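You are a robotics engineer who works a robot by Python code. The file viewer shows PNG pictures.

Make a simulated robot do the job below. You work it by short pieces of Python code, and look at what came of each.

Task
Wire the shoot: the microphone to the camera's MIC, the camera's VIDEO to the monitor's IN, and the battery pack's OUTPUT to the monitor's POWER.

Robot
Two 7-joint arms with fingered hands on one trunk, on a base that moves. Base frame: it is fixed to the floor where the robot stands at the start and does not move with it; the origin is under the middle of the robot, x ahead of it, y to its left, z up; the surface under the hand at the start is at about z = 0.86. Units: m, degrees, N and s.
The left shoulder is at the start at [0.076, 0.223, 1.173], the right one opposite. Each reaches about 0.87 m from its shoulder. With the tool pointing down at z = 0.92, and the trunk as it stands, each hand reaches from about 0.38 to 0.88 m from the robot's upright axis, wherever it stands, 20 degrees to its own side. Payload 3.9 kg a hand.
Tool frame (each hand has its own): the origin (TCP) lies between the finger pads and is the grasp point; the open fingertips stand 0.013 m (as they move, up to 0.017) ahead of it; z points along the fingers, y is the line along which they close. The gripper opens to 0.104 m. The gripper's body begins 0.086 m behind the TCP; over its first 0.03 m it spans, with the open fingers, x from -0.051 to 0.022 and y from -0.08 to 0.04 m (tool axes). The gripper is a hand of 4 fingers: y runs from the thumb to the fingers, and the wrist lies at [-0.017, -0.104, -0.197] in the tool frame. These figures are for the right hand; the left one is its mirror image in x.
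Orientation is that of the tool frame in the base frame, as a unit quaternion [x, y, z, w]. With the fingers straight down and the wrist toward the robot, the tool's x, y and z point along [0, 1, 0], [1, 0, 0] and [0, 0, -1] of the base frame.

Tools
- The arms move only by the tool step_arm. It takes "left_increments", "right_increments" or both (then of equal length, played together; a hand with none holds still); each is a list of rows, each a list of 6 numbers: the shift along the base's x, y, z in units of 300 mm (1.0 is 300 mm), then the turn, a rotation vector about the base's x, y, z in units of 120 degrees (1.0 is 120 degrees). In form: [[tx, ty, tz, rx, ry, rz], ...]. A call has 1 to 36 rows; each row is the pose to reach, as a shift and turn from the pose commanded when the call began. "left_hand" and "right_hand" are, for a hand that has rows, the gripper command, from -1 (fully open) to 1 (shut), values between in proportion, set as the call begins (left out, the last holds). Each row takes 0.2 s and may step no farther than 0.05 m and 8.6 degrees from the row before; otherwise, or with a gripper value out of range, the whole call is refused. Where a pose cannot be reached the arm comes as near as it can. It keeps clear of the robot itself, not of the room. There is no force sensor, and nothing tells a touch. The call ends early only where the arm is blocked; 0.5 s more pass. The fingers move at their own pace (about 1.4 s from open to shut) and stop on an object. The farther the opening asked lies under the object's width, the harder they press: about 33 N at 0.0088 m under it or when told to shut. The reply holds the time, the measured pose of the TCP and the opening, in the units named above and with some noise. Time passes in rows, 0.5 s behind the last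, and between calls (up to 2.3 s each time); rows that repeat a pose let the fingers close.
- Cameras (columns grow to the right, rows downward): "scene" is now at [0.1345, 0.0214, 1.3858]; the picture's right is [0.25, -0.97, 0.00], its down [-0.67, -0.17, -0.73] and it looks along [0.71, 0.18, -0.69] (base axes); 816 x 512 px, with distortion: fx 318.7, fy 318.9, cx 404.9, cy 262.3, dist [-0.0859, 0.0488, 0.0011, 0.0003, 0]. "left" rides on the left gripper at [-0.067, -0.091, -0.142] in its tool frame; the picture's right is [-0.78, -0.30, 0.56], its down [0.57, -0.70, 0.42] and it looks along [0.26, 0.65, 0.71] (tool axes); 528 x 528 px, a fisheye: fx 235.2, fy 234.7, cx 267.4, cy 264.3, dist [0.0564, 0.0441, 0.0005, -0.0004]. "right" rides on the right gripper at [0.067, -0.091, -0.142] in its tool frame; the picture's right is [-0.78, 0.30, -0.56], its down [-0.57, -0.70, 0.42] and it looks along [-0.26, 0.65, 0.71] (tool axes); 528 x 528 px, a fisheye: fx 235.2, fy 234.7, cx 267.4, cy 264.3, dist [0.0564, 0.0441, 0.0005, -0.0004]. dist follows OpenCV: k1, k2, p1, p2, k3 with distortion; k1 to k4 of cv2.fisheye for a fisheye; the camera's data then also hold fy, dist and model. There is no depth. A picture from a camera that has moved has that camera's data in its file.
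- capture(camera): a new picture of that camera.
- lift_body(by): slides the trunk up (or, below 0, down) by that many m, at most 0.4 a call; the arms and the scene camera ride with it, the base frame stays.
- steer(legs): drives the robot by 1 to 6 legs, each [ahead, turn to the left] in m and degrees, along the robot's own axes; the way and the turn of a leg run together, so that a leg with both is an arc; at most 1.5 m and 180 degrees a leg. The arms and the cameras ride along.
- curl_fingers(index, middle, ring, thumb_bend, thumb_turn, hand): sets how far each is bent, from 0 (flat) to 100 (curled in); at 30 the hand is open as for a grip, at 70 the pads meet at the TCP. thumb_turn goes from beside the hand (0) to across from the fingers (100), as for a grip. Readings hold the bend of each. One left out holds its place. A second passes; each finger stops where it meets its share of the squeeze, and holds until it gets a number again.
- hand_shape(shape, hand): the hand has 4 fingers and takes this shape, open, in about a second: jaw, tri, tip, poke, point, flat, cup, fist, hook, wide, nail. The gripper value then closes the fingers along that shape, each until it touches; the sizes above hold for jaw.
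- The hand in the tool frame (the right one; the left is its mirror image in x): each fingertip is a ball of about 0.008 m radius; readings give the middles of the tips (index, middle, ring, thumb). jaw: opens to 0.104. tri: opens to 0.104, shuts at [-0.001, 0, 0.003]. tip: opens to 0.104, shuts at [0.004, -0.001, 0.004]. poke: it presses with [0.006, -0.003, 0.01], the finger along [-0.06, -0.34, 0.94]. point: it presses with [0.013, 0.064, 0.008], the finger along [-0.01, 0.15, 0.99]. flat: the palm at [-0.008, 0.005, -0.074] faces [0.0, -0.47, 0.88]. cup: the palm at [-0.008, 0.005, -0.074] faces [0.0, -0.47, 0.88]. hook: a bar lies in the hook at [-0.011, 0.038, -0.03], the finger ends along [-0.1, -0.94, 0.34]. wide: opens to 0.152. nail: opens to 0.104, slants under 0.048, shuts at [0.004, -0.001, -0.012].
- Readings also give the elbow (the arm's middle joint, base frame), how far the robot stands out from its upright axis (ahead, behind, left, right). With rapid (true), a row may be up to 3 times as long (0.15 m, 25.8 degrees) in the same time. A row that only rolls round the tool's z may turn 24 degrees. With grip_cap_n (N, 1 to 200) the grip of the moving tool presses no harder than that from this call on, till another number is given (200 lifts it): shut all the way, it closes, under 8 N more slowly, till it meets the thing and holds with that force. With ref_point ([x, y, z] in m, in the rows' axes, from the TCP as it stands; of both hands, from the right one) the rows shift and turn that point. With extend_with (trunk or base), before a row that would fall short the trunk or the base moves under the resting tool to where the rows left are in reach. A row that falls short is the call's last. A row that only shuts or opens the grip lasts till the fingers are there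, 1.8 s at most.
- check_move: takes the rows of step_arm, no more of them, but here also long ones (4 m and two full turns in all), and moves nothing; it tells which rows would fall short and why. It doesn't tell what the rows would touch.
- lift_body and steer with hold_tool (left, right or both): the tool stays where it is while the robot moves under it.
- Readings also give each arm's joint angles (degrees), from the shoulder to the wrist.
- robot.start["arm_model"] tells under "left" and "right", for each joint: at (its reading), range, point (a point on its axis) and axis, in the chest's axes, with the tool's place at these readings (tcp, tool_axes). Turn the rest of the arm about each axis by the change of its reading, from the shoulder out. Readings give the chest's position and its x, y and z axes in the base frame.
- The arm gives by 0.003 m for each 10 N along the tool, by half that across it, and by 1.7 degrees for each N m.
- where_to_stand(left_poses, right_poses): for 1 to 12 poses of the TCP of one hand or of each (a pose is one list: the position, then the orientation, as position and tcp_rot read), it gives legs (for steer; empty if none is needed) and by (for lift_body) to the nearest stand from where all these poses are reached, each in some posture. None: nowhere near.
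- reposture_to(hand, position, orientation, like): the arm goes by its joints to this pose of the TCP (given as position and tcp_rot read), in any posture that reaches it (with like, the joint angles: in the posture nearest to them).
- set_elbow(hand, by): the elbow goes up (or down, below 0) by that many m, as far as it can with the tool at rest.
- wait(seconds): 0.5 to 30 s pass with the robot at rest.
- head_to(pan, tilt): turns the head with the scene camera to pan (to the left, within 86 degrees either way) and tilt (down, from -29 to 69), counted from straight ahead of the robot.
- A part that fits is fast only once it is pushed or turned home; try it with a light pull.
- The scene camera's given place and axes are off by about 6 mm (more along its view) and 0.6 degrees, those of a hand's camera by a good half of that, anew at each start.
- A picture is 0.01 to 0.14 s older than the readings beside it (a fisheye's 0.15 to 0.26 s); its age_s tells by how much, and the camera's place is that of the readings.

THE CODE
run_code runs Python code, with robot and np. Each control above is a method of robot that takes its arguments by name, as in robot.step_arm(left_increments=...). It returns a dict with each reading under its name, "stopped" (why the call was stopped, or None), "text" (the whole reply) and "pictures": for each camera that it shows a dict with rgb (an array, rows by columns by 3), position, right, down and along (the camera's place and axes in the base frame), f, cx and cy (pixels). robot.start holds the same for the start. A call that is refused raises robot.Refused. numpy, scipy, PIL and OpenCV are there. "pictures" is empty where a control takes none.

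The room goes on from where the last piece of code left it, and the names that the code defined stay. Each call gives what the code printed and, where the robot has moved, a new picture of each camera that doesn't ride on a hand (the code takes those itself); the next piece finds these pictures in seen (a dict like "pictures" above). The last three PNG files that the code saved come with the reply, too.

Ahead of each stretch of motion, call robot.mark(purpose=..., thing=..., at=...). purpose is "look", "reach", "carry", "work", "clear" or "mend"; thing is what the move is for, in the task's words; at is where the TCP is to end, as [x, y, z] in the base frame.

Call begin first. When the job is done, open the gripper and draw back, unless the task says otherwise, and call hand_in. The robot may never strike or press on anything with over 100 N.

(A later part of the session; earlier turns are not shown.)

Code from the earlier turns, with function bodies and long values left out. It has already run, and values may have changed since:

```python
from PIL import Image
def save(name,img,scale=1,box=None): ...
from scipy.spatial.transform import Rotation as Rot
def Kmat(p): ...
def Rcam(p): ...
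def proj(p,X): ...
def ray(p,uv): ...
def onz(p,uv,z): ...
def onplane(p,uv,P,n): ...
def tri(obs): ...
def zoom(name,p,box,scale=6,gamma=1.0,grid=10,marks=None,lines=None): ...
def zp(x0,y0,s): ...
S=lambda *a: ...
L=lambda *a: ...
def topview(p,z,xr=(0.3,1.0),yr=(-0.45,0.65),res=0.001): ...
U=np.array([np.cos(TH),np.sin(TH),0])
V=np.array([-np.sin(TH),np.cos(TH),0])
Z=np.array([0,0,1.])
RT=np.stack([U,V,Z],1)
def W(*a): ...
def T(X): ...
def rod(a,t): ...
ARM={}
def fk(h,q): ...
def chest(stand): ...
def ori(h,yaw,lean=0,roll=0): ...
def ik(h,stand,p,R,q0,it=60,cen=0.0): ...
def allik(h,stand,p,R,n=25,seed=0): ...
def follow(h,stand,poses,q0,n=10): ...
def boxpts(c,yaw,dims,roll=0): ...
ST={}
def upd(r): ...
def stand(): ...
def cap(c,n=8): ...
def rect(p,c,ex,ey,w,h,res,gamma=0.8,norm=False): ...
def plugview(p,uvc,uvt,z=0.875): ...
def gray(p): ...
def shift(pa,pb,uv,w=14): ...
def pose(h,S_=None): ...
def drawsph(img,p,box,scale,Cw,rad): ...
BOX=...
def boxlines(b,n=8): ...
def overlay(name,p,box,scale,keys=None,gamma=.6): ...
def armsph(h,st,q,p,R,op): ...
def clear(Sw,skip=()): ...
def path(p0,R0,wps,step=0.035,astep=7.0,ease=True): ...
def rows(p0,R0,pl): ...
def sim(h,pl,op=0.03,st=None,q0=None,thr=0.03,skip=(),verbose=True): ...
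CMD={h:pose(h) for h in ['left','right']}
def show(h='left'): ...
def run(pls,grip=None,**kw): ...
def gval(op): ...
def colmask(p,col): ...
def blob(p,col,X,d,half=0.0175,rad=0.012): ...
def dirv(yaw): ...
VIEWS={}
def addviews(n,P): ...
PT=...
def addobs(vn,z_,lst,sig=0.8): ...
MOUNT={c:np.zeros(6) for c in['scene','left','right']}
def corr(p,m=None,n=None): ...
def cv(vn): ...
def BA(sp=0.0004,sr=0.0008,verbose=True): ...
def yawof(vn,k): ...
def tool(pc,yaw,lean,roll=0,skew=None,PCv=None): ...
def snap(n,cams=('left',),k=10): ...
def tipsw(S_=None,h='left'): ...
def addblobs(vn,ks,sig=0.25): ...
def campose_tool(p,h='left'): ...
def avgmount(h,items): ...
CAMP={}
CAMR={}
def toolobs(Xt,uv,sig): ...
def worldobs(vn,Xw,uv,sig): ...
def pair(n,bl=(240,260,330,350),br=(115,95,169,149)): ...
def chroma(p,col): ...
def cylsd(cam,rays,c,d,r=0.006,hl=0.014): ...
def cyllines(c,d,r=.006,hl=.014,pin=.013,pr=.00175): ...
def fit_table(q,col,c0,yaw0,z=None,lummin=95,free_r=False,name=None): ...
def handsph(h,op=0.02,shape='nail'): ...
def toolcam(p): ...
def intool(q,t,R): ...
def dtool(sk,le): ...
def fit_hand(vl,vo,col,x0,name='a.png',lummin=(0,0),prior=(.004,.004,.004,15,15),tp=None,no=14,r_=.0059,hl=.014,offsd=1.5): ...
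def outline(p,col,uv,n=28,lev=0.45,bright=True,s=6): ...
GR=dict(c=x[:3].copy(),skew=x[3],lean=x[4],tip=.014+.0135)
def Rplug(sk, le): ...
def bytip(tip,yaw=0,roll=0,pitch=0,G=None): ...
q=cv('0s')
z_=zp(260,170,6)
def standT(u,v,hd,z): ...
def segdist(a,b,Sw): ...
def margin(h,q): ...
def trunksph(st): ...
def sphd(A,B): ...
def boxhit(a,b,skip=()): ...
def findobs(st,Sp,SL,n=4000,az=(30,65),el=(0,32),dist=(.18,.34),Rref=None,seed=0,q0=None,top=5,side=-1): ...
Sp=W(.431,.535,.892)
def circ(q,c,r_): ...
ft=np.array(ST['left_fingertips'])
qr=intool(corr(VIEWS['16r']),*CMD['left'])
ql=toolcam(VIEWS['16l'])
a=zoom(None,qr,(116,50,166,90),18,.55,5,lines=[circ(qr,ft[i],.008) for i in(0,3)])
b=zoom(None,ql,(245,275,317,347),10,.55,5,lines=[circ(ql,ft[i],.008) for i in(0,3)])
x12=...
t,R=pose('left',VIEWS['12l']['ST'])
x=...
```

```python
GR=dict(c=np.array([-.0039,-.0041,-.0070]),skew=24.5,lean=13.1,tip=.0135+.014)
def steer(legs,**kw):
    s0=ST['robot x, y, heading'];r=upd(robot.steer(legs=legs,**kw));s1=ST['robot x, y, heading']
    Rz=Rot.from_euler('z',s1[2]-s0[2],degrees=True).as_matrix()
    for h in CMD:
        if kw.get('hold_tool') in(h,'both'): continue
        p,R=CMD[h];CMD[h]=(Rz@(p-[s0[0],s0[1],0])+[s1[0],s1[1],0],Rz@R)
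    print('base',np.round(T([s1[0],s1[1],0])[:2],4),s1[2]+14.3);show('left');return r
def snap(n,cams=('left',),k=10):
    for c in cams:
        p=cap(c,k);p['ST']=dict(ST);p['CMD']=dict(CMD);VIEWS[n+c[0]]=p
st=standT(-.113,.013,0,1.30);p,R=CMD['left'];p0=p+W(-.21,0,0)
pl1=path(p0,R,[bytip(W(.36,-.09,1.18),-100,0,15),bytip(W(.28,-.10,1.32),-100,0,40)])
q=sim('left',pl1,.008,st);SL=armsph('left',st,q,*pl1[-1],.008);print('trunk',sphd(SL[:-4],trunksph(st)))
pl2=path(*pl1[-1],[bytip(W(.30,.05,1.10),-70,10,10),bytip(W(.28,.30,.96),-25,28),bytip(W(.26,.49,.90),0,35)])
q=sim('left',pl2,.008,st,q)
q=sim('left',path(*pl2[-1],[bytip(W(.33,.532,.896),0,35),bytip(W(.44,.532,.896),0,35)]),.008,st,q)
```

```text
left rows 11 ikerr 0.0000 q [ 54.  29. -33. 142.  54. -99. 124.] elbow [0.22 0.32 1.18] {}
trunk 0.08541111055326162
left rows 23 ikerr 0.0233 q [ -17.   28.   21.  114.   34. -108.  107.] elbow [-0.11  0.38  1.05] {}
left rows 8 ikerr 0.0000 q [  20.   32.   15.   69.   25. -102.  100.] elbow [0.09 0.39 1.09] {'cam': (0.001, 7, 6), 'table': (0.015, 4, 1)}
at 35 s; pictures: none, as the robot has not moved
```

```python
robot.mark(purpose='carry',thing='microphone cable plug',at=bytip(W(.431,.532,.896),0,35)[0].tolist())
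r=steer([[-0.21,0]])
pl1=path(*CMD['left'],[bytip(W(.36,-.09,1.18),-100,0,15),bytip(W(.29,-.10,1.31),-100,0,40)])
q=sim('left',pl1,.008)
t=robot.check_move(left_increments=rows(*CMD['left'],pl1))['text'];print(t)
if t.startswith('every'):
    r=run({'left':pl1});snap('17',('left','right','scene'),10)
    zoom('a.png',VIEWS['17r'],(0,0,400,400),3,.7)
    zoom('b.png',VIEWS['17l'],(100,100,528,528),2,.7)
```

```text
base [-0.1153  0.0115] 0.20000000000000107
left t 37.4 uvz [ 0.4645 -0.0515  1.0645] err mm [-3.6 -1.7 -1.5] rot err [-0.02  0.13 -0.37] open 0.0037 q [52.8, 30.0, -57.8, 106.9, 30.1, -81.5, 92.1] elbow [0.21 0.32 1.17] chest z 1.3028
left rows 11 ikerr 0.0000 q [ 52.  28. -33. 141.  52. -98. 121.] elbow [0.21 0.32 1.17] {}
every row is in reach
left fingertips at the last pose, as now bent (base frame): [[0.273, -0.152, 1.294], [0.277, -0.104, 1.31], [0.275, -0.085, 1.302], [0.253, -0.142, 1.296]]
left t 40.1 uvz [ 0.291  -0.0828  1.2834] err mm [-4.3 -0.8 -0.5] rot err [-0.28  0.02 -0.36] open 0.0037 q [48.7, 21.2, -31.6, 140.5, 47.1, -103.0, 117.0] elbow [0.2  0.28 1.15] chest z 1.3011
["left joints allow a turn about the tool's z of: [280.0, -50.0]"]
at 40 s; pictures: scene, a.png, b.png
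```

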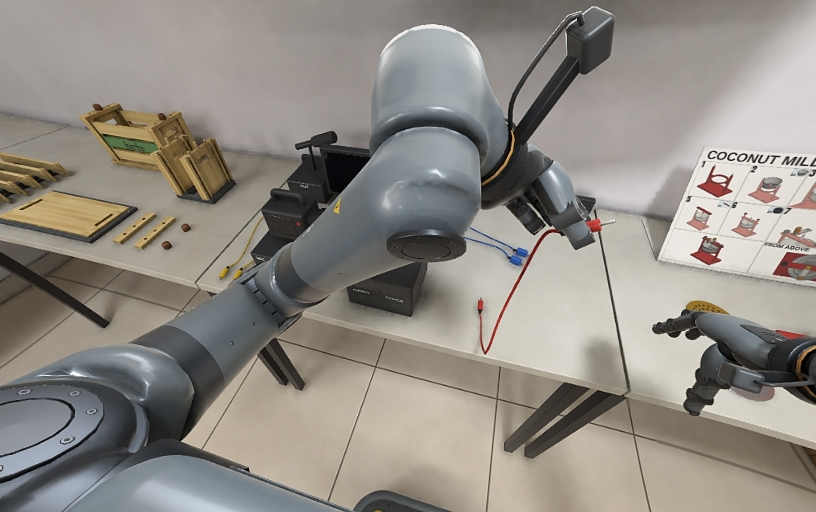

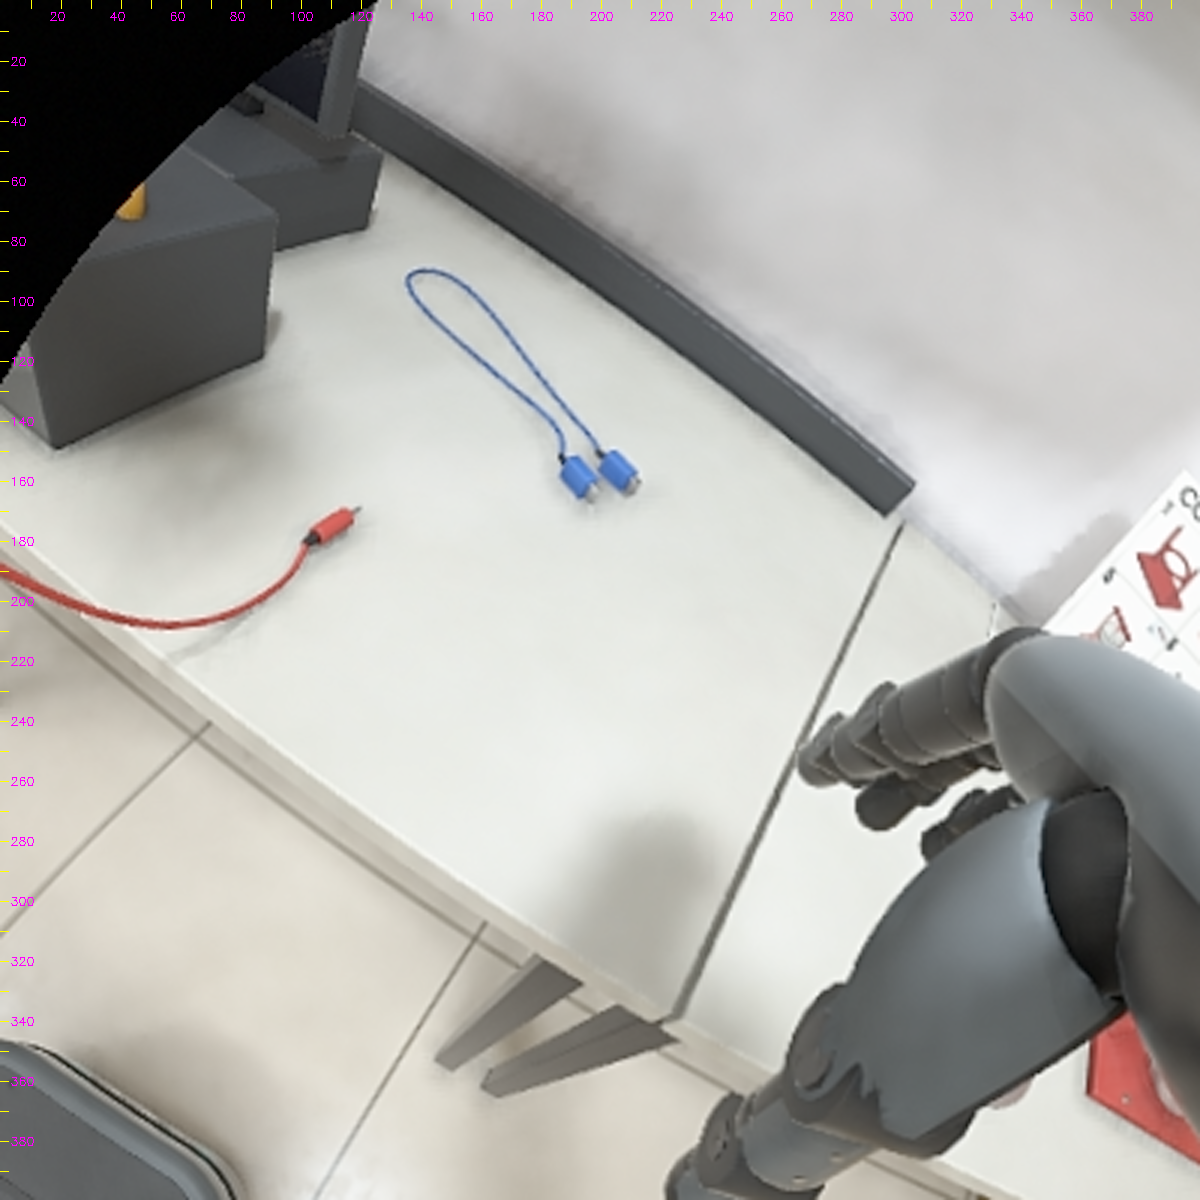

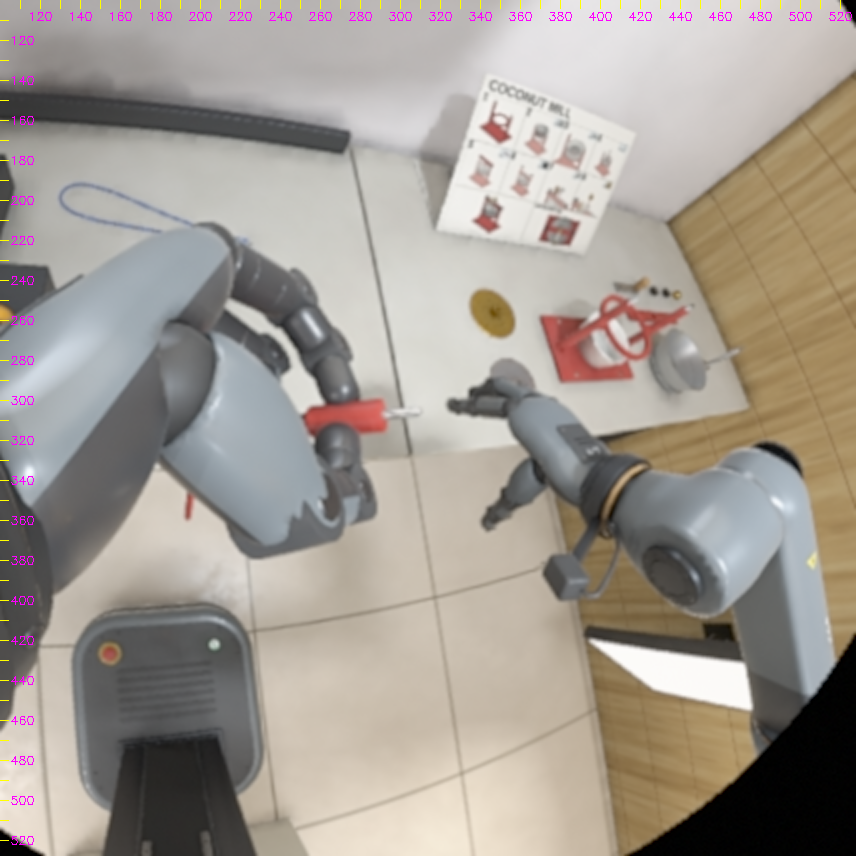

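```python
def rebase(h='left',views=()):
    ps=[];Rs=[]
    for vn in views:
        V_=VIEWS[vn];pc,Rc_=V_['CMD'][h]
        for t,R in [pose(h,V_['ST']),campose_tool(V_,h)]: ps.append(t-pc);Rs.append(R@Rc_.T)
    dp=np.mean(ps,0);dR=Rot.from_matrix(Rs).mean();print('rebase',np.round(T(dp)*1e3,1),np.round(T(dR.as_rotvec(degrees=True)),2))
    CMD[h]=(CMD[h][0]+dp,dR.as_matrix()@CMD[h][1])
    for vn in views: pc,Rc_=VIEWS[vn]['CMD'][h];VIEWS[vn]['CMD'][h]=(pc+dp,dR.as_matrix()@Rc_)
rebase('left',['17l']);rebase('right',['17r'])
x=fit_hand('17l',['17s'],'red',[-.004,-.004,-.007,24.5,13],lummin=(95,0),no=20,r_=.00595,hl=.0135,prior=(.004,.004,.004,10,10),offsd=3)
b=onz(cv('17r'),[(110.5,175),(118.5,170)],.866);print(T(b))
pl2=path(*CMD['left'],[bytip(W(.36,.12,1.24),-75,5,25),bytip(W(.34,.34,1.08),-40,20,8),bytip(W(.29,.48,.94),-8,33),bytip(W(.27,.525,.905),0,35)])
q=sim('left',pl2,.008)
print(robot.check_move(left_increments=rows(*CMD['left'],pl2))['text'])
```

```text
rebase [-4.2 -1.4 -0.3] [-0.26  0.04 -0.36]
rebase [-4.5 -2.8 -1.5] [ 0.03  0.08 -0.05]
c [-0.0048 -0.0057 -0.0093] skew 22.7 lean 12.7 off [ 1.4 -0.6]
[[ 0.47624207 -0.0253411   0.866     ]
 [ 0.49629637 -0.02591077  0.866     ]]
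left rows 24 ikerr 0.0078 q [ -11.   29.   24.  106.   33. -109.  101.] elbow [-0.08  0.38  1.05] {}
left hand would fall short: row 9, 10 (row 9: joint 4, 6 at its end (1 is at the shoulder); short by 0.035 m and 5.0 degrees; another posture of the arm reaches the last pose; with extend_with the robot looks for a place from which the rows are in reach)
left fingertips at the last pose, as now bent (base frame): [[0.366, 0.46, 0.901], [0.346, 0.476, 0.945], [0.328, 0.475, 0.954], [0.363, 0.443, 0.916]]
at 40 s; pictures: scene, a.png
```

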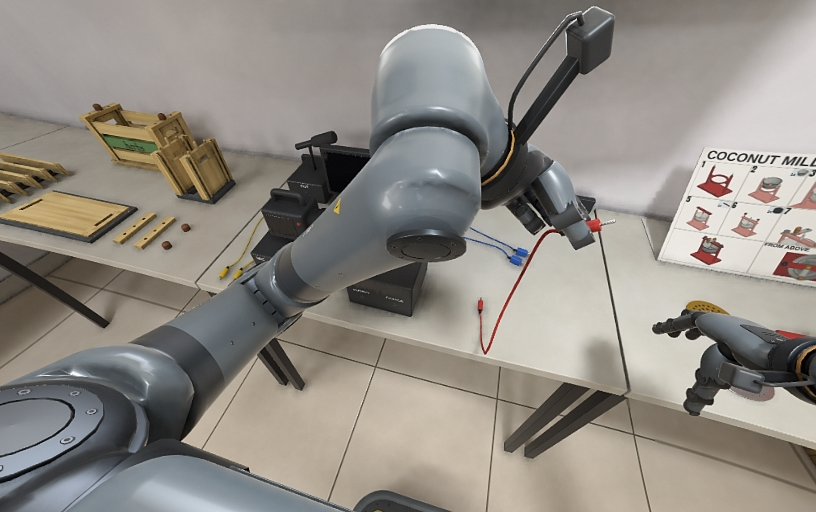

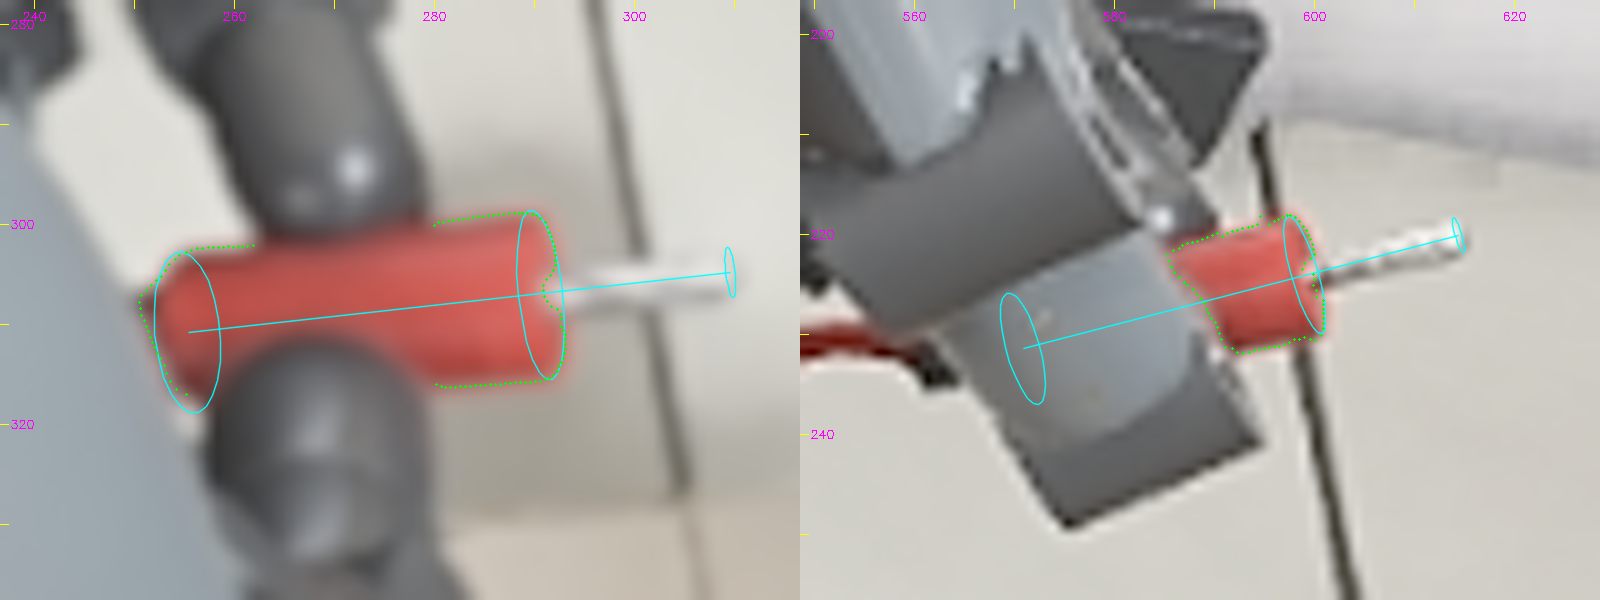

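```python
GR=dict(c=np.array([-.0043,-.0048,-.0080]),skew=23.8,lean=12.9,tip=.0135+.014)
pl2=path(*CMD['left'],[bytip(W(.37,.10,1.20),-80,25,20),bytip(W(.36,.31,1.04),-45,33,5),bytip(W(.30,.47,.94),-10,35),bytip(W(.27,.525,.905),0,35)])
q=sim('left',pl2,.008)
t=robot.check_move(left_increments=rows(*CMD['left'],pl2))['text'];print(t)
if t.startswith('every'):
    r=run({'left':pl2});snap('18',('left','right','scene'),16)
    q=cv('18l');zoom('a.png',q,(200,130,528,460),4,.6,marks=proj(q,[W(.431,.5315,.896),W(.431,.484,.896),W(.431,.404,.896)]))
```

```text
left rows 24 ikerr 0.0000 q [ -18.   42.   18.  107.   46. -101.  110.] elbow [-0.11  0.43  1.1 ] {}
every row is in reach
left fingertips at the last pose, as now bent (base frame): [[0.366, 0.46, 0.9], [0.346, 0.476, 0.944], [0.327, 0.476, 0.952], [0.363, 0.443, 0.915]]
left t 46.0 uvz [0.2408 0.5208 0.8965] err mm [ 2.3 -1.1  0.5] rot err [ 0.41  0.08 -0.13] open 0.0038 q [-28.8, 72.0, 5.8, 109.3, 70.3, -77.5, 124.4] elbow [-0.11  0.51  1.22] chest z 1.3003
["left joints allow a turn about the tool's z of: [70.0, -80.0]"]
at 48 s; pictures: scene, a.png
```

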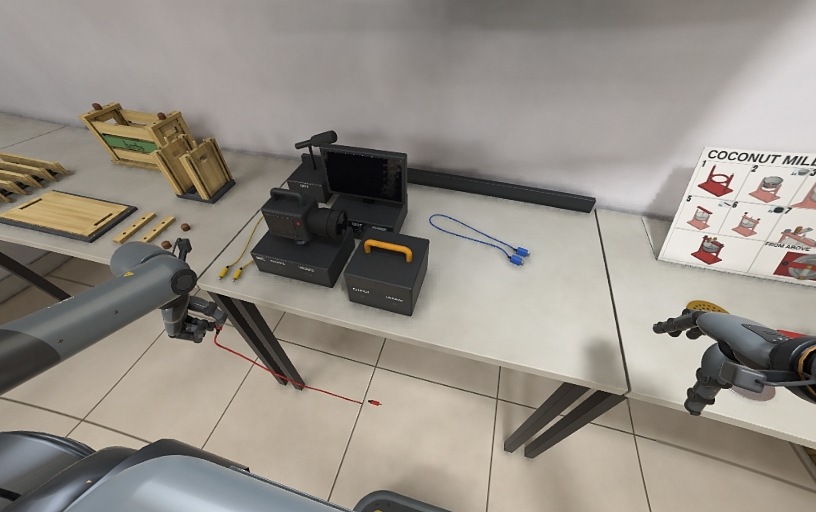

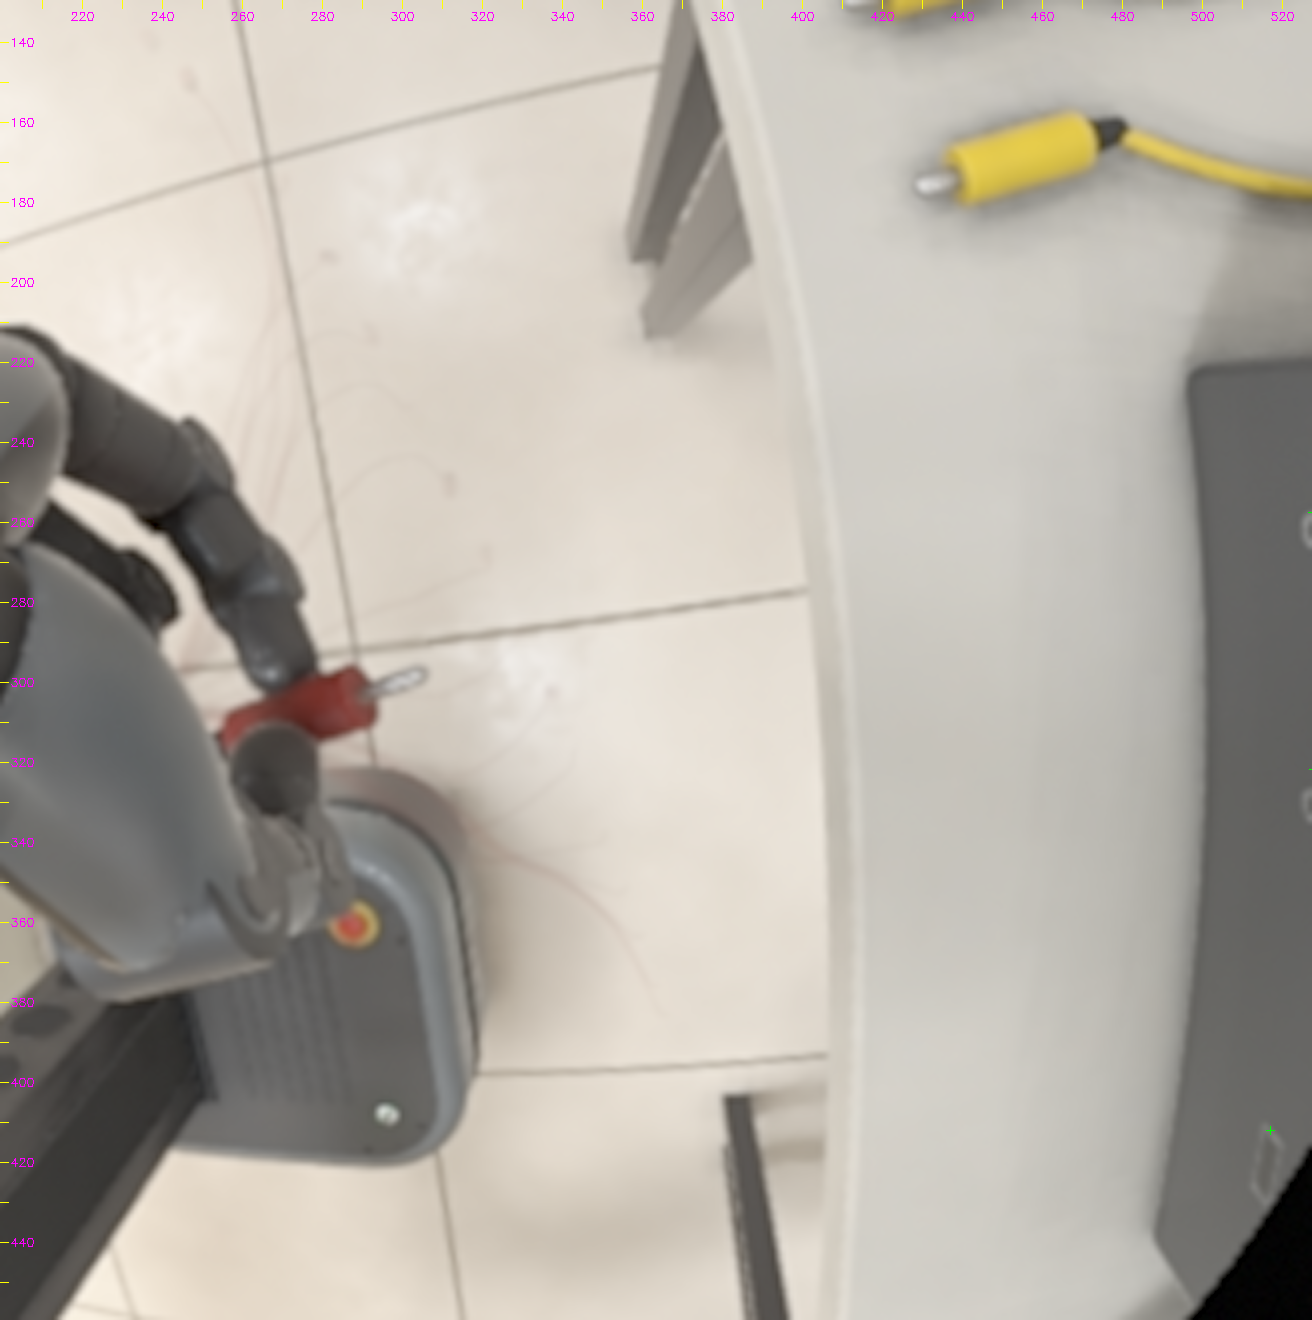

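```python
r=upd(robot.wait(seconds=3));show('left');print(ST['left_fingertips'])
snap('19',('left','right','scene'),16)
q=cv('19l')
a=rect(q,W(.431,.404,.896),-V,Z,.04,.03,.00006,1,norm=(2,99.9))
b=zoom(None,q,(240,280,320,340),8,.7)
Image.fromarray(np.hstack([a[:480],b])).save('a.png')
zoom('b.png',VIEWS['19s'],(150,280,390,512),5,.7)
```

```text
left t 53.5 uvz [0.2409 0.5209 0.8961] err mm [ 2.3 -1.   0.1] rot err [ 0.41  0.08 -0.13] open 0.0042 q [-28.7, 72.0, 5.7, 109.2, 70.3, -77.5, 124.3] elbow [-0.11  0.51  1.22] chest z 1.3002
[[-0.008, 0.0069, -0.0104], [0.0111, -0.0021, -0.0565], [0.0294, -0.0041, -0.0651], [-0.0002, -0.0139, -0.0132]]
at 56 s; pictures: scene, a.png, b.png
```

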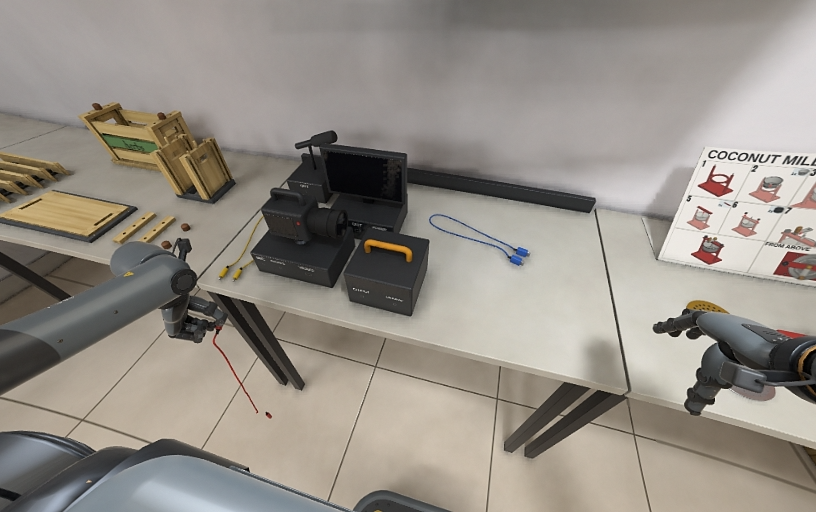

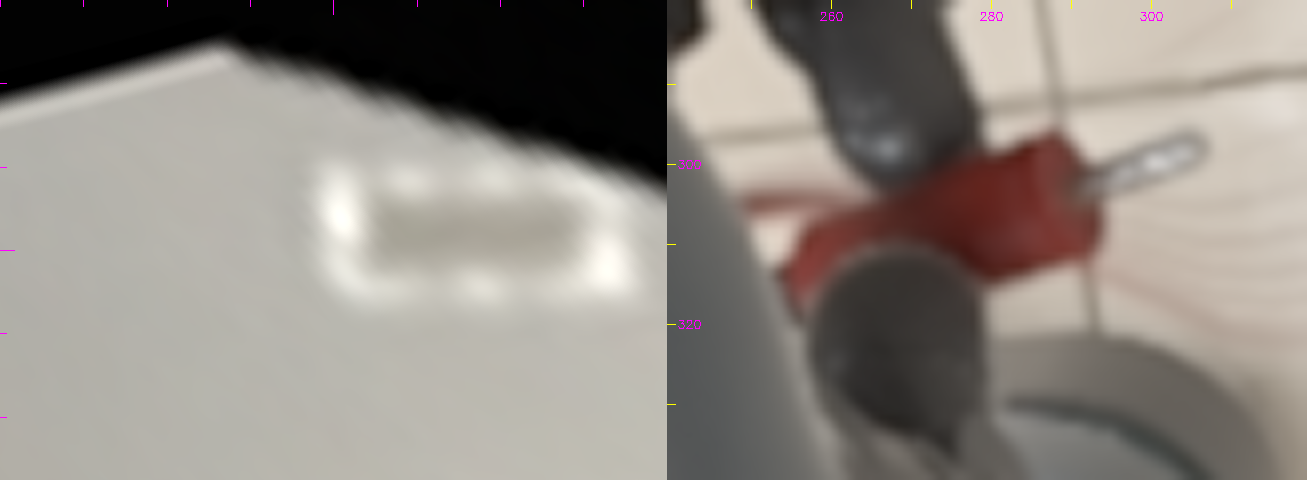

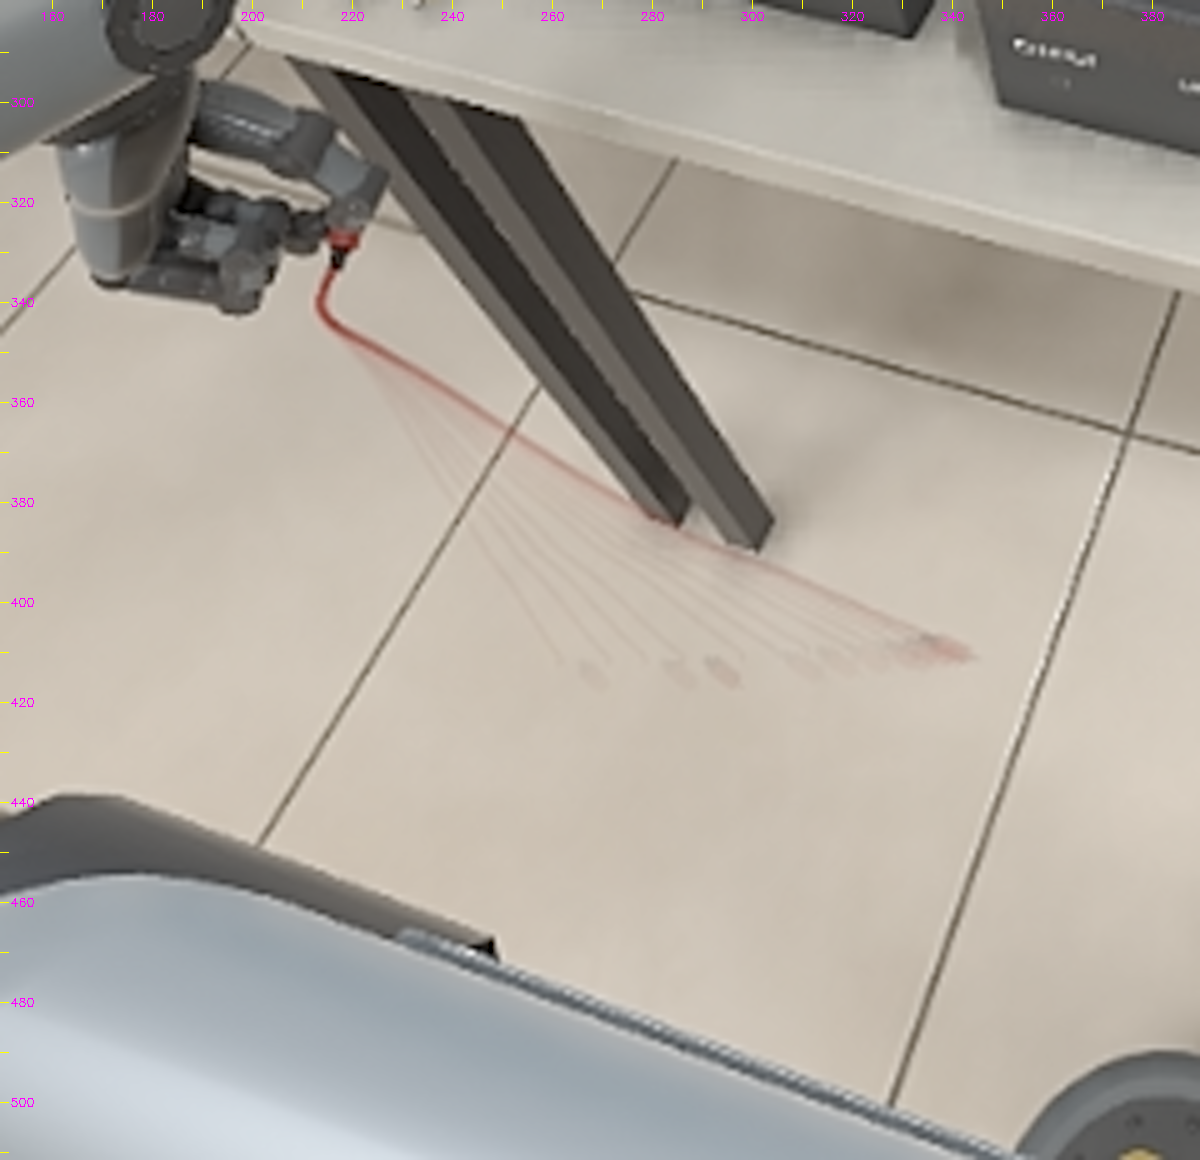

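```python
x=fit_hand('19l',[],'red',[-.004,-.004,-.008,20,-8],lummin=(95,0),r_=.00595,hl=.0135,prior=(.001,.001,.001,20,20),name='a.png')
```

```text
c [-0.0079 -0.0085 -0.0145] skew 7.3 lean 32.4 off []
at 56 s; pictures: a.png
```

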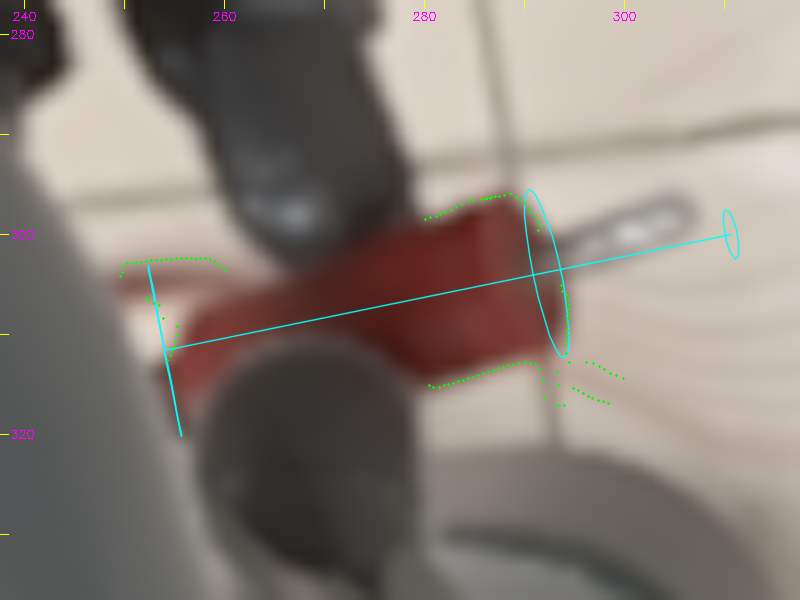

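```python
_cap=cap
def cap(c,n=8):
    rs=[robot.capture(camera=c) for i in range(n)];ps=[r["pictures"][c] for r in rs]
    p=dict(ps[-1]);p['cam']=c;A=np.array([q['rgb'] for q in ps],np.float32);med=np.median(A,0)
    w=(np.abs(A-med).max(-1,keepdims=True)<14).astype(np.float32)+1e-4
    p['rgbf']=(A*w).sum(0)/w.sum(0);p['rgb']=np.clip(p['rgbf']+.5,0,255).astype(np.uint8)
    for k in ['position','right','down','along']: p[k]=np.mean([q[k] for q in ps],0)
    return p
snap('20',('left',),24)
x=fit_hand('20l',[],'red',[-.004,-.004,-.008,24,-10],lummin=(95,0),r_=.00595,hl=.0135,prior=(.0007,.0007,.0007,20,20),name='a.png')
```

```text
c [-0.0039 -0.0045 -0.0052] skew 15.3 lean -1.5 off []
at 59 s; pictures: a.png
```

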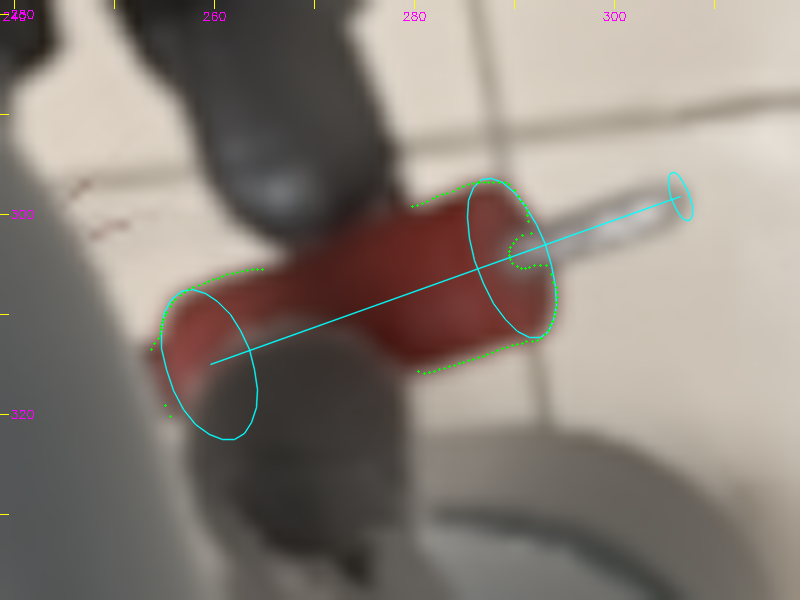

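```python
GR=dict(c=np.array([-.004,-.0048,-.0065]),skew=15.3,lean=-1.5,tip=.0135+.014)
G2=dict(c=np.array([-.0038,-.0014,.0036])+0.004*dtool(14,40),skew=14.,lean=40.,tip=.0275)
def rchuck(front,psi,depth=.0035,tilt=0):
    R=ori('right',psi+90,0,tilt);return np.array(front)-depth*Z-R@np.array([-.0015,0,.0035]),R
st=stand();tr=trunksph(st)
def hsw(h,pose_,op,shape):
    S_=handsph(h,op,shape);return np.c_[S_[:,:3]@pose_[1].T+pose_[0],S_[:,3]]
for (u,v,z,psi) in [(.29,.35,1.0,0),(.29,.35,1.0,-25),(.28,.25,1.0,-25),(.28,.25,1.0,-50),(.28,.15,1.0,-50),(.28,.25,1.1,-25),(.28,.35,1.1,0),(.28,.25,.92,-25)]:
    tip=W(u,v,z);a=bytip(tip,psi,0,90);b=bytip(tip,psi,0,90,G2);c=rchuck(tip-.014*Z,psi)
    print('==',u,v,z,psi)
    qa=sim('left',path(*CMD['left'],[a]),.008);qb=sim('left',path(*a,[b]),.03,q0=qa)
    qc=sim('right',path(*CMD['right'],[(c[0]+.08*Z,c[1]),c]),.02)
    A=armsph('left',st,qa,*a,.008);B=armsph('left',st,qb,*b,.008);Cc=armsph('right',st,qc,*c,.02)
    print('   clear',round(sphd(A[20:],Cc[10:]),3),round(sphd(B[20:],Cc[10:]),3),round(sphd(A[:-4],tr),3),round(sphd(B[:-4],tr),3),round(sphd(Cc[:-4],tr),3))
```

```text
== 0.29 0.35 1.0 0
left rows 15 ikerr 0.0414 q [-43. -22.   1. 118. -79.  -9. 171.] elbow [-0.19  0.11  1.08] {}
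left rows 8 ikerr 0.0775 q [-27. -16.   1.  93.  19.  55.  93.] elbow [-0.14  0.15  1.04] {}
right rows 24 ikerr 0.0073 q [  91.  -22.  -77.   46. -134.   81.  -89.] elbow [ 0.18 -0.    1.29] {}
   clear 0.022 0.083 -0.091 -0.081 0.116
== 0.29 0.35 1.0 -25
left rows 14 ikerr 0.0001 q [-45.  -1.  -2. 119. -17.   4. 122.] elbow [-0.23  0.21  1.07] {}
left rows 8 ikerr 0.0000 q [-29.  -5.   2.  90.   2.  52. 123.] elbow [-0.16  0.2   1.03] {}
right rows 24 ikerr 0.0578 q [ 102.  -22.  -88.   43. -111.   85.  -66.] elbow [0.18 0.   1.29] {}
   clear 0.034 0.083 0.006 -0.021 0.11
== 0.28 0.25 1.0 -25
left rows 14 ikerr 0.0001 q [-54. -21. -11. 118. -44.  12. 128.] elbow [-0.23  0.1   1.1 ] {}
left rows 8 ikerr 0.0000 q [-34. -21.  -1.  89. -14.  57. 122.] elbow [-0.16  0.12  1.06] {}
right rows 21 ikerr 0.0001 q [  76.  -12.  -71.   67. -147.  106.  -70.] elbow [ 0.21 -0.06  1.22] {}
   clear 0.025 0.083 -0.092 -0.099 0.126
== 0.28 0.25 1.0 -50
left rows 15 ikerr 0.0000 q [-45.  29. -14. 127.  26.   5.  90.] elbow [-0.25  0.35  1.11] {}
left rows 8 ikerr 0.0000 q [-27.  32. -32.  97.  33.  59. 108.] elbow [-0.16  0.37  1.07] {}
right rows 21 ikerr 0.0001 q [  86.  -21.  -74.   46. -132.  109.  -51.] elbow [ 0.18 -0.02  1.25] {}
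   clear 0.025 0.083 0.098 0.107 0.123
== 0.28 0.15 1.0 -50
left rows 15 ikerr 0.0001 q [-46.  11. -25. 124.  -5.   2. 101.] elbow [-0.25  0.25  1.09] {}
left rows 8 ikerr 0.0000 q [-31.  10. -29.  94.  10.  53. 112.] elbow [-0.18  0.26  1.04] {}
right rows 19 ikerr 0.0001 q [  81.    1.  -80.   78. -125.  113.  -41.] elbow [ 0.24 -0.11  1.25] {}
   clear 0.028 0.083 0.001 0.01 0.142
== 0.28 0.25 1.1 -25
left rows 14 ikerr 0.0001 q [-57.  -6. -16. 133. -72.  -3. 165.] elbow [-0.27  0.16  1.11] {}
left rows 8 ikerr 0.0001 q [-46. -22. -11. 112. -17.  43. 123.] elbow [-0.2   0.1   1.08] {}
right rows 21 ikerr 0.0001 q [  91.   -8.  -67.   70. -132.  111.  -69.] elbow [ 0.23 -0.06  1.29] {}
   clear 0.025 0.083 -0.034 -0.105 0.136
== 0.28 0.35 1.1 0
left rows 15 ikerr 0.0050 q [-51. -22.  -8. 131. -82. -13. 171.] elbow [-0.22  0.1   1.1 ] {}
left rows 8 ikerr 0.0645 q [-39. -16.  -8. 117.  25.  42.  83.] elbow [-0.19  0.14  1.06] {}
right rows 24 ikerr 0.0001 q [  91.  -21.  -58.   54. -145.   95.  -96.] elbow [ 0.19 -0.01  1.28] {}
   clear 0.031 0.083 -0.084 -0.08 0.116
== 0.28 0.25 0.92 -25
left rows 14 ikerr 0.0001 q [-45. -22.  -4. 103. -31.  20. 115.] elbow [-0.2   0.11  1.08] {}
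left rows 8 ikerr 0.0000 q [-21. -20.  10.  66. -14.  70. 121.] elbow [-0.11  0.14  1.03] {}
right rows 21 ikerr 0.0001 q [  67.  -16.  -75.   59. -154.   99.  -70.] elbow [ 0.18 -0.06  1.18] {}
   clear 0.025 0.083 -0.097 -0.091 0.111
at 59 s; pictures: none, as the robot has not moved
```

```python
def Rp_world(yaw,roll,pitch): return RT@Rot.from_euler('ZYX',[yaw,-pitch,-roll],degrees=True).as_matrix()
def rchuck(front,Rp,depth=.0035,back=0):
    z=-Rp[:,0];y=-Rp[:,2];R=np.stack([np.cross(y,z),y,z],1)
    return np.array(front)+(depth-back)*z-R@np.array([-.0015,0,.0035]),R
def quick(h,p0R,poses,q0,st,n=6):
    q=np.array(q0,float);p0,R0=p0R;em=0;mm=99
    for p,R1 in poses:
        rv=Rot.from_matrix(R1@R0.T).as_rotvec()
        for s in np.linspace(0,1,n+1)[1:]:
            q,e,pts=ik(h,st,p0+s*(p-p0),Rot.from_rotvec(rv*s).as_matrix()@R0,q,30);em=max(em,e);mm=min(mm,margin(h,q))
        p0,R0=p,R1
    return q,em,mm
rs=np.random.RandomState(1);res=[]
for i in range(260):
    u,v,z=rs.uniform(.24,.31),rs.uniform(-.05,.3),rs.uniform(.95,1.15);yaw,pitch,roll=rs.uniform(-120,-30),rs.uniform(30,90),rs.uniform(-40,30)
    tip=W(u,v,z);Rp=Rp_world(yaw,roll,pitch);a=bytip(tip,yaw,roll,pitch);b=bytip(tip,yaw,roll,pitch,G2);c=rchuck(tip-.014*Rp[:,0],Rp)
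    qc,e3,m3=quick('right',CMD['right'],[c],ST['right_joint angles'],st)
    if e3>1e-3 or margin('right',qc)<12: continue
    qa,e1,m1=quick('left',CMD['left'],[a],ST['left_joint angles'],st);qb,e2,m2=quick('left',a,[b],qa,st,4)
    if max(e1,e2)>1e-3: continue
    A=armsph('left',st,qa,*a,.008);B=armsph('left',st,qb,*b,.008);Cc=armsph('right',st,qc,*c,.02)
    cl=[sphd(A[20:],Cc[10:]),sphd(A[:-4],tr),sphd(B[:-4],tr),min(v_[0] for S_ in(A,B,Cc) for v_ in clear(S_).values())]
    if min(cl)<.015: continue
    mov=np.degrees(Rot.from_matrix(c[1]@CMD['right'][1].T).magnitude())+np.degrees(Rot.from_matrix(a[1]@CMD['left'][1].T).magnitude())
    res.append((min(margin('left',qa),margin('left',qb),margin('right',qc),25)-mov/15,np.round([u,v,z],2),np.round([yaw,roll,pitch]),np.round(qa),np.round(qb),np.round(qc),np.round(cl,3),round(mov)))
res.sort(key=lambda r:-r[0]);print(len(res))
for r_ in res[:8]: print(*r_[1:])
```

```text
1
[0.29 0.23 0.97] [-99.  24.  42.] [ -4.  64. -14. 119.  85. -66.  33.] [ -4.  51.  -7.  93. 119. -77.  21.] [  36.  -10.  -36.   75. -145.  101.   -8.] [0.048 0.26  0.238 0.04 ] 242
at 59 s; pictures: none, as the robot has not moved
```

```python
def rchuck(front,Rp,depth=.0035,back=0,az=0):
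    z=-Rp[:,0];y=rod(z,np.radians(az))@-Rp[:,2];R=np.stack([np.cross(y,z),y,z],1)
    return np.array(front)+(depth-back)*z-R@np.array([-.0015,0,.0035]),R
rs=np.random.RandomState(2);res=[];fail={}
for i in range(500):
    u,v,z=rs.uniform(.28,.46),rs.uniform(-.15,.25),rs.uniform(.95,1.15);yaw,pitch,roll=rs.uniform(-130,-30),rs.uniform(20,90),rs.uniform(-50,30)
    tip=W(u,v,z);Rp=Rp_world(yaw,roll,pitch);a=bytip(tip,yaw,roll,pitch);b=bytip(tip,yaw,roll,pitch,G2);c=rchuck(tip-.014*Rp[:,0],Rp)
    qc,e3,m3=quick('right',CMD['right'],[c],ST['right_joint angles'],st,5)
    if e3>1e-3 or margin('right',qc)<10:
        m=ARM['right']['rng'];j=int(np.argmin(np.minimum(qc-m[:,0],m[:,1]-qc)));fail['r%d'%j]=fail.get('r%d'%j,0)+1;continue
    qa,e1,m1=quick('left',CMD['left'],[a],ST['left_joint angles'],st);qb,e2,m2=quick('left',a,[b],qa,st,4)
    if max(e1,e2)>1e-3: fail['l']=fail.get('l',0)+1;continue
    A=armsph('left',st,qa,*a,.008);B=armsph('left',st,qb,*b,.008);Cc=armsph('right',st,qc,*c,.02)
    cl=[sphd(A[20:],Cc[10:]),sphd(A[:-4],tr),sphd(B[:-4],tr),min(v_[0] for S_ in(A,B,Cc) for v_ in clear(S_).values())]
    if min(cl)<.015: fail['c%d'%np.argmin(cl)]=fail.get('c%d'%np.argmin(cl),0)+1;continue
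    mov=np.degrees(Rot.from_matrix(c[1]@CMD['right'][1].T).magnitude())+np.degrees(Rot.from_matrix(a[1]@CMD['left'][1].T).magnitude())
    res.append((min(margin('left',qa),margin('left',qb),margin('right',qc),25)-mov/15,np.round([u,v,z],2),np.round([yaw,roll,pitch]),np.round(qa),np.round(qb),np.round(qc),np.round(cl,3),round(mov)))
res.sort(key=lambda r:-r[0]);print(len(res),fail)
for r_ in res[:8]: print(*r_[1:])
```

```text
29 {'r5': 300, 'c3': 21, 'r4': 45, 'l': 69, 'c0': 3, 'r1': 10, 'c2': 13, 'r2': 2, 'r3': 5, 'c1': 3}
[ 0.34 -0.09  0.97] [-102.  -25.   25.] [ 31.  31. -80. 112. -26. -73. 120.] [ -4.  24. -44.  99. -60.   1. 143.] [ -10.    4.    4.  119. -147.   89.  -95.] [0.035 0.098 0.082 0.067] 209
[ 0.34 -0.15  1.  ] [-105.  -22.   32.] [ 37.  27. -79. 111. -16. -69. 121.] [  5.  22. -52.  96. -45.  -2. 139.] [  -4.   14.    8.  122. -145.   99.  -85.] [0.03  0.118 0.089 0.085] 209
[0.38 0.08 1.02] [-71. -18.  38.] [ 18.  52. -63. 131. -18. -79. 135.] [-26.  18. -24. 113. -58.  -1. 148.] [  30.    9.  -21.   96. -145.  102.  -83.] [0.029 0.118 0.053 0.027] 158
[0.44 0.23 1.12] [-66.  -0.  25.] [ 22.  77. -29. 133.  43. -76. 105.] [-15.  69.  -5. 131.  43. -29. 107.] [  67.  -10.   -8.   45. -139.  100.  -76.] [0.026 0.259 0.249 0.053] 170
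[0.34 0.   1.04] [-89. -23.  27.] [ 19.  41. -67. 132. -24. -83. 114.] [-13.  40. -40. 121. -47. -13. 141.] [   7.   10.  -10.  118. -144.   99.  -80.] [0.028 0.087 0.105 0.065] 190
[0.32 0.23 0.96] [-42.   0.  38.] [-19.  58. -36. 136. -13. -69. 137.] [-45.  13. -11. 116. -44.   2. 144.] [  46.  -11.  -30.   58. -147.   99.  -90.] [0.032 0.118 0.046 0.024] 128
[ 0.41 -0.07  1.02] [-84. -16.  30.] [ 46.  34. -78. 115.  -2. -83. 130.] [  8.  32. -52. 107. -37. -24. 144.] [  18.   15.    0.  100. -139.  104.  -89.] [0.03  0.162 0.122 0.074] 184
[ 0.45 -0.04  1.15] [-111.  -35.   33.] [ 44.  47. -62. 120.  -3. -56. 116.] [ 21.  39. -43. 103. -12.   1. 127.] [  33.   22.   -8.  109. -145.  102.  -63.] [0.024 0.209 0.207 0.084] 207
at 59 s; pictures: none, as the robot has not moved
```

```python
HO=dict(tip=W(.355,.10,1.02),yaw=-66,roll=-12,pitch=36)
Rp=Rp_world(HO['yaw'],HO['roll'],HO['pitch']);a=bytip(HO['tip'],HO['yaw'],HO['roll'],HO['pitch']);b=bytip(HO['tip'],HO['yaw'],HO['roll'],HO['pitch'],G2)
front=HO['tip']-.014*Rp[:,0];c=rchuck(front,Rp);c0=rchuck(front,Rp,back=.06)
plL=path(*CMD['left'],[bytip(W(.31,.33,.97),-40,10,18),a],step=.028,astep=6)
plR=path(*CMD['right'],[rchuck(front,Rp,back=.13),c0])
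qa=sim('left',plL,.008);qb=sim('left',path(*a,[b]),.03,q0=qa);qc=sim('right',plR+[c],.026)
print(robot.check_move(left_increments=rows(*CMD['left'],plL+[b]))['text']);print(robot.check_move(right_increments=rows(*CMD['right'],plR+[c]))['text'])
def closest(A,B,n=4):
    D=np.linalg.norm(A[:,None,:3]-B[None,:,:3],axis=2)-A[:,None,3]-B[None,:,3];idx=np.argsort(D.ravel())[:n];return [(int(i//D.shape[1]),int(i%D.shape[1]),round(float(D.ravel()[i])*1e3,1)) for i in idx]
for op in(.026,.009): print('nail vs chuck',op,closest(hsw('left',a,.006,'nail'),hsw('right',c,op,'jaw')))
for op in(.1,.03,.009): print('tip vs chuck',op,closest(hsw('left',b,op,'tip'),hsw('right',c,.009,'jaw')))
print('open at a',closest(hsw('left',a,.1,'tip'),hsw('right',c,.009,'jaw')))
```

```text
left rows 20 ikerr 0.0000 q [ 11.  52. -57. 135. -15. -81. 130.] elbow [0.02 0.45 1.11] {}
left rows 8 ikerr 0.0001 q [-29.  27. -26. 120. -47.  -9. 145.] elbow [-0.17  0.35  1.06] {}
right rows 17 ikerr 0.0001 q [  32.    9.  -24.   92. -140.  103.  -79.] elbow [ 0.14 -0.23  1.07] {}
every row is in reach
left fingertips at the last pose, as now bent (base frame): [[0.368, 0.05, 1.009], [0.343, 0.092, 1.001], [0.336, 0.103, 0.985], [0.347, 0.046, 1.002]]
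every row is in reach
right fingertips at the last pose, as now bent (base frame): [[0.397, -0.004, 0.966], [0.375, -0.011, 0.961], [0.353, -0.021, 0.959], [0.35, 0.054, 1.059]]
nail vs chuck 0.026 [(5, 5, 1.6), (0, 5, 3.3), (11, 5, 8.4), (0, 0, 10.5)]
nail vs chuck 0.009 [(5, 5, -2.6), (0, 5, -1.5), (0, 0, 3.1), (5, 10, 4.8)]
tip vs chuck 0.1 [(5, 12, 13.0), (5, 19, 21.4), (6, 12, 26.8), (11, 5, 27.7)]
tip vs chuck 0.03 [(5, 10, 4.3), (5, 12, 6.5), (0, 0, 7.5), (5, 5, 9.8)]
tip vs chuck 0.009 [(5, 10, 1.1), (0, 0, 2.4), (0, 5, 4.0), (5, 5, 4.4)]
open at a [(5, 12, 0.1), (5, 19, 6.9), (6, 12, 8.6), (11, 5, 9.9)]
at 61 s; pictures: scene
```

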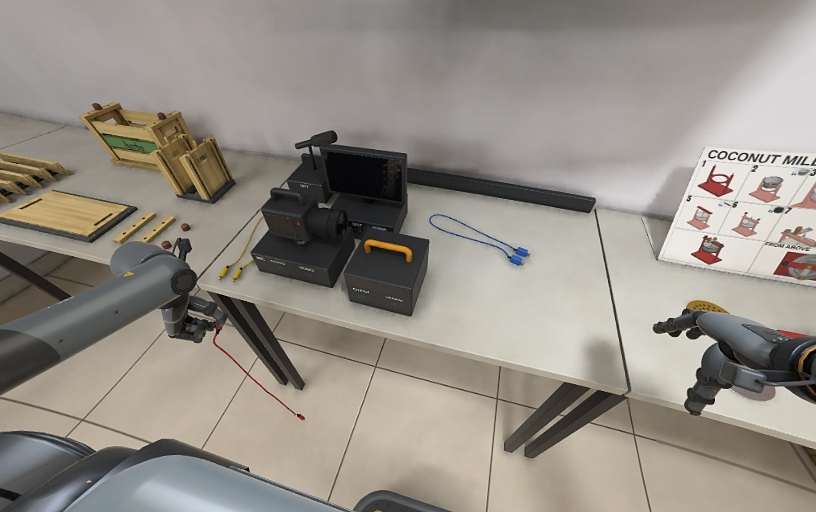

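```python
robot.mark(purpose='mend',thing='microphone cable plug',at=a[0].tolist())
r=upd(robot.hand_shape(shape='tri',hand='right'))
plR=[CMD['right']]*3+plR
r=run({'left':plL,'right':plR},{'right':gval(.026)})
print(ST['right_fingertips'])
snap('21',('left','right','scene'),14)
def rtoolcam(p):
    q=dict(p);q['position']=CAMP['right'];q['right'],q['down'],q['along']=CAMR['right'].T;return corr(q,MOUNT['right'])
qr=rtoolcam(VIEWS['21r']);ft=np.array(ST['right_fingertips'])
A=zoom(None,qr,(190,230,330,370),6,.6,lines=[circ(qr,f,.008) for f in ft])
B=zoom(None,VIEWS['21l'],(240,230,380,370),6,.6)
Image.fromarray(np.hstack([A,B])).save('a.png')
```

```text
left t 67.2 uvz [0.3506 0.1233 0.9946] err mm [ 0.7  0.1 -1.7] rot err [-0.11 -0.26  0.13] open 0.0044 q [7.9, 50.1, -55.5, 134.8, -16.4, -80.0, 127.8] elbow [0.01 0.44 1.1 ] chest z 1.3001
right t 67.2 uvz [0.3711 0.0664 1.0478] err mm [-0.3 -0.3  0.5] rot err [-0.13 -0.05  0.02] open 0.0248 q [43.8, 28.8, -34.9, 92.7, -116.6, 95.0, -72.2] elbow [ 0.19 -0.31  1.14] chest z 1.3001
["left joints allow a turn about the tool's z of: [360.0, -60.0]", "right joints allow a turn about the tool's z of: [340.0, -80.0]"]
[[0.0092, 0.022, 0.0039], [-0.011, 0.0207, 0.0041], [-0.0296, -0.0072, -0.0539], [-0.0001, -0.0217, 0.0025]]
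at 71 s; pictures: scene, a.png
```

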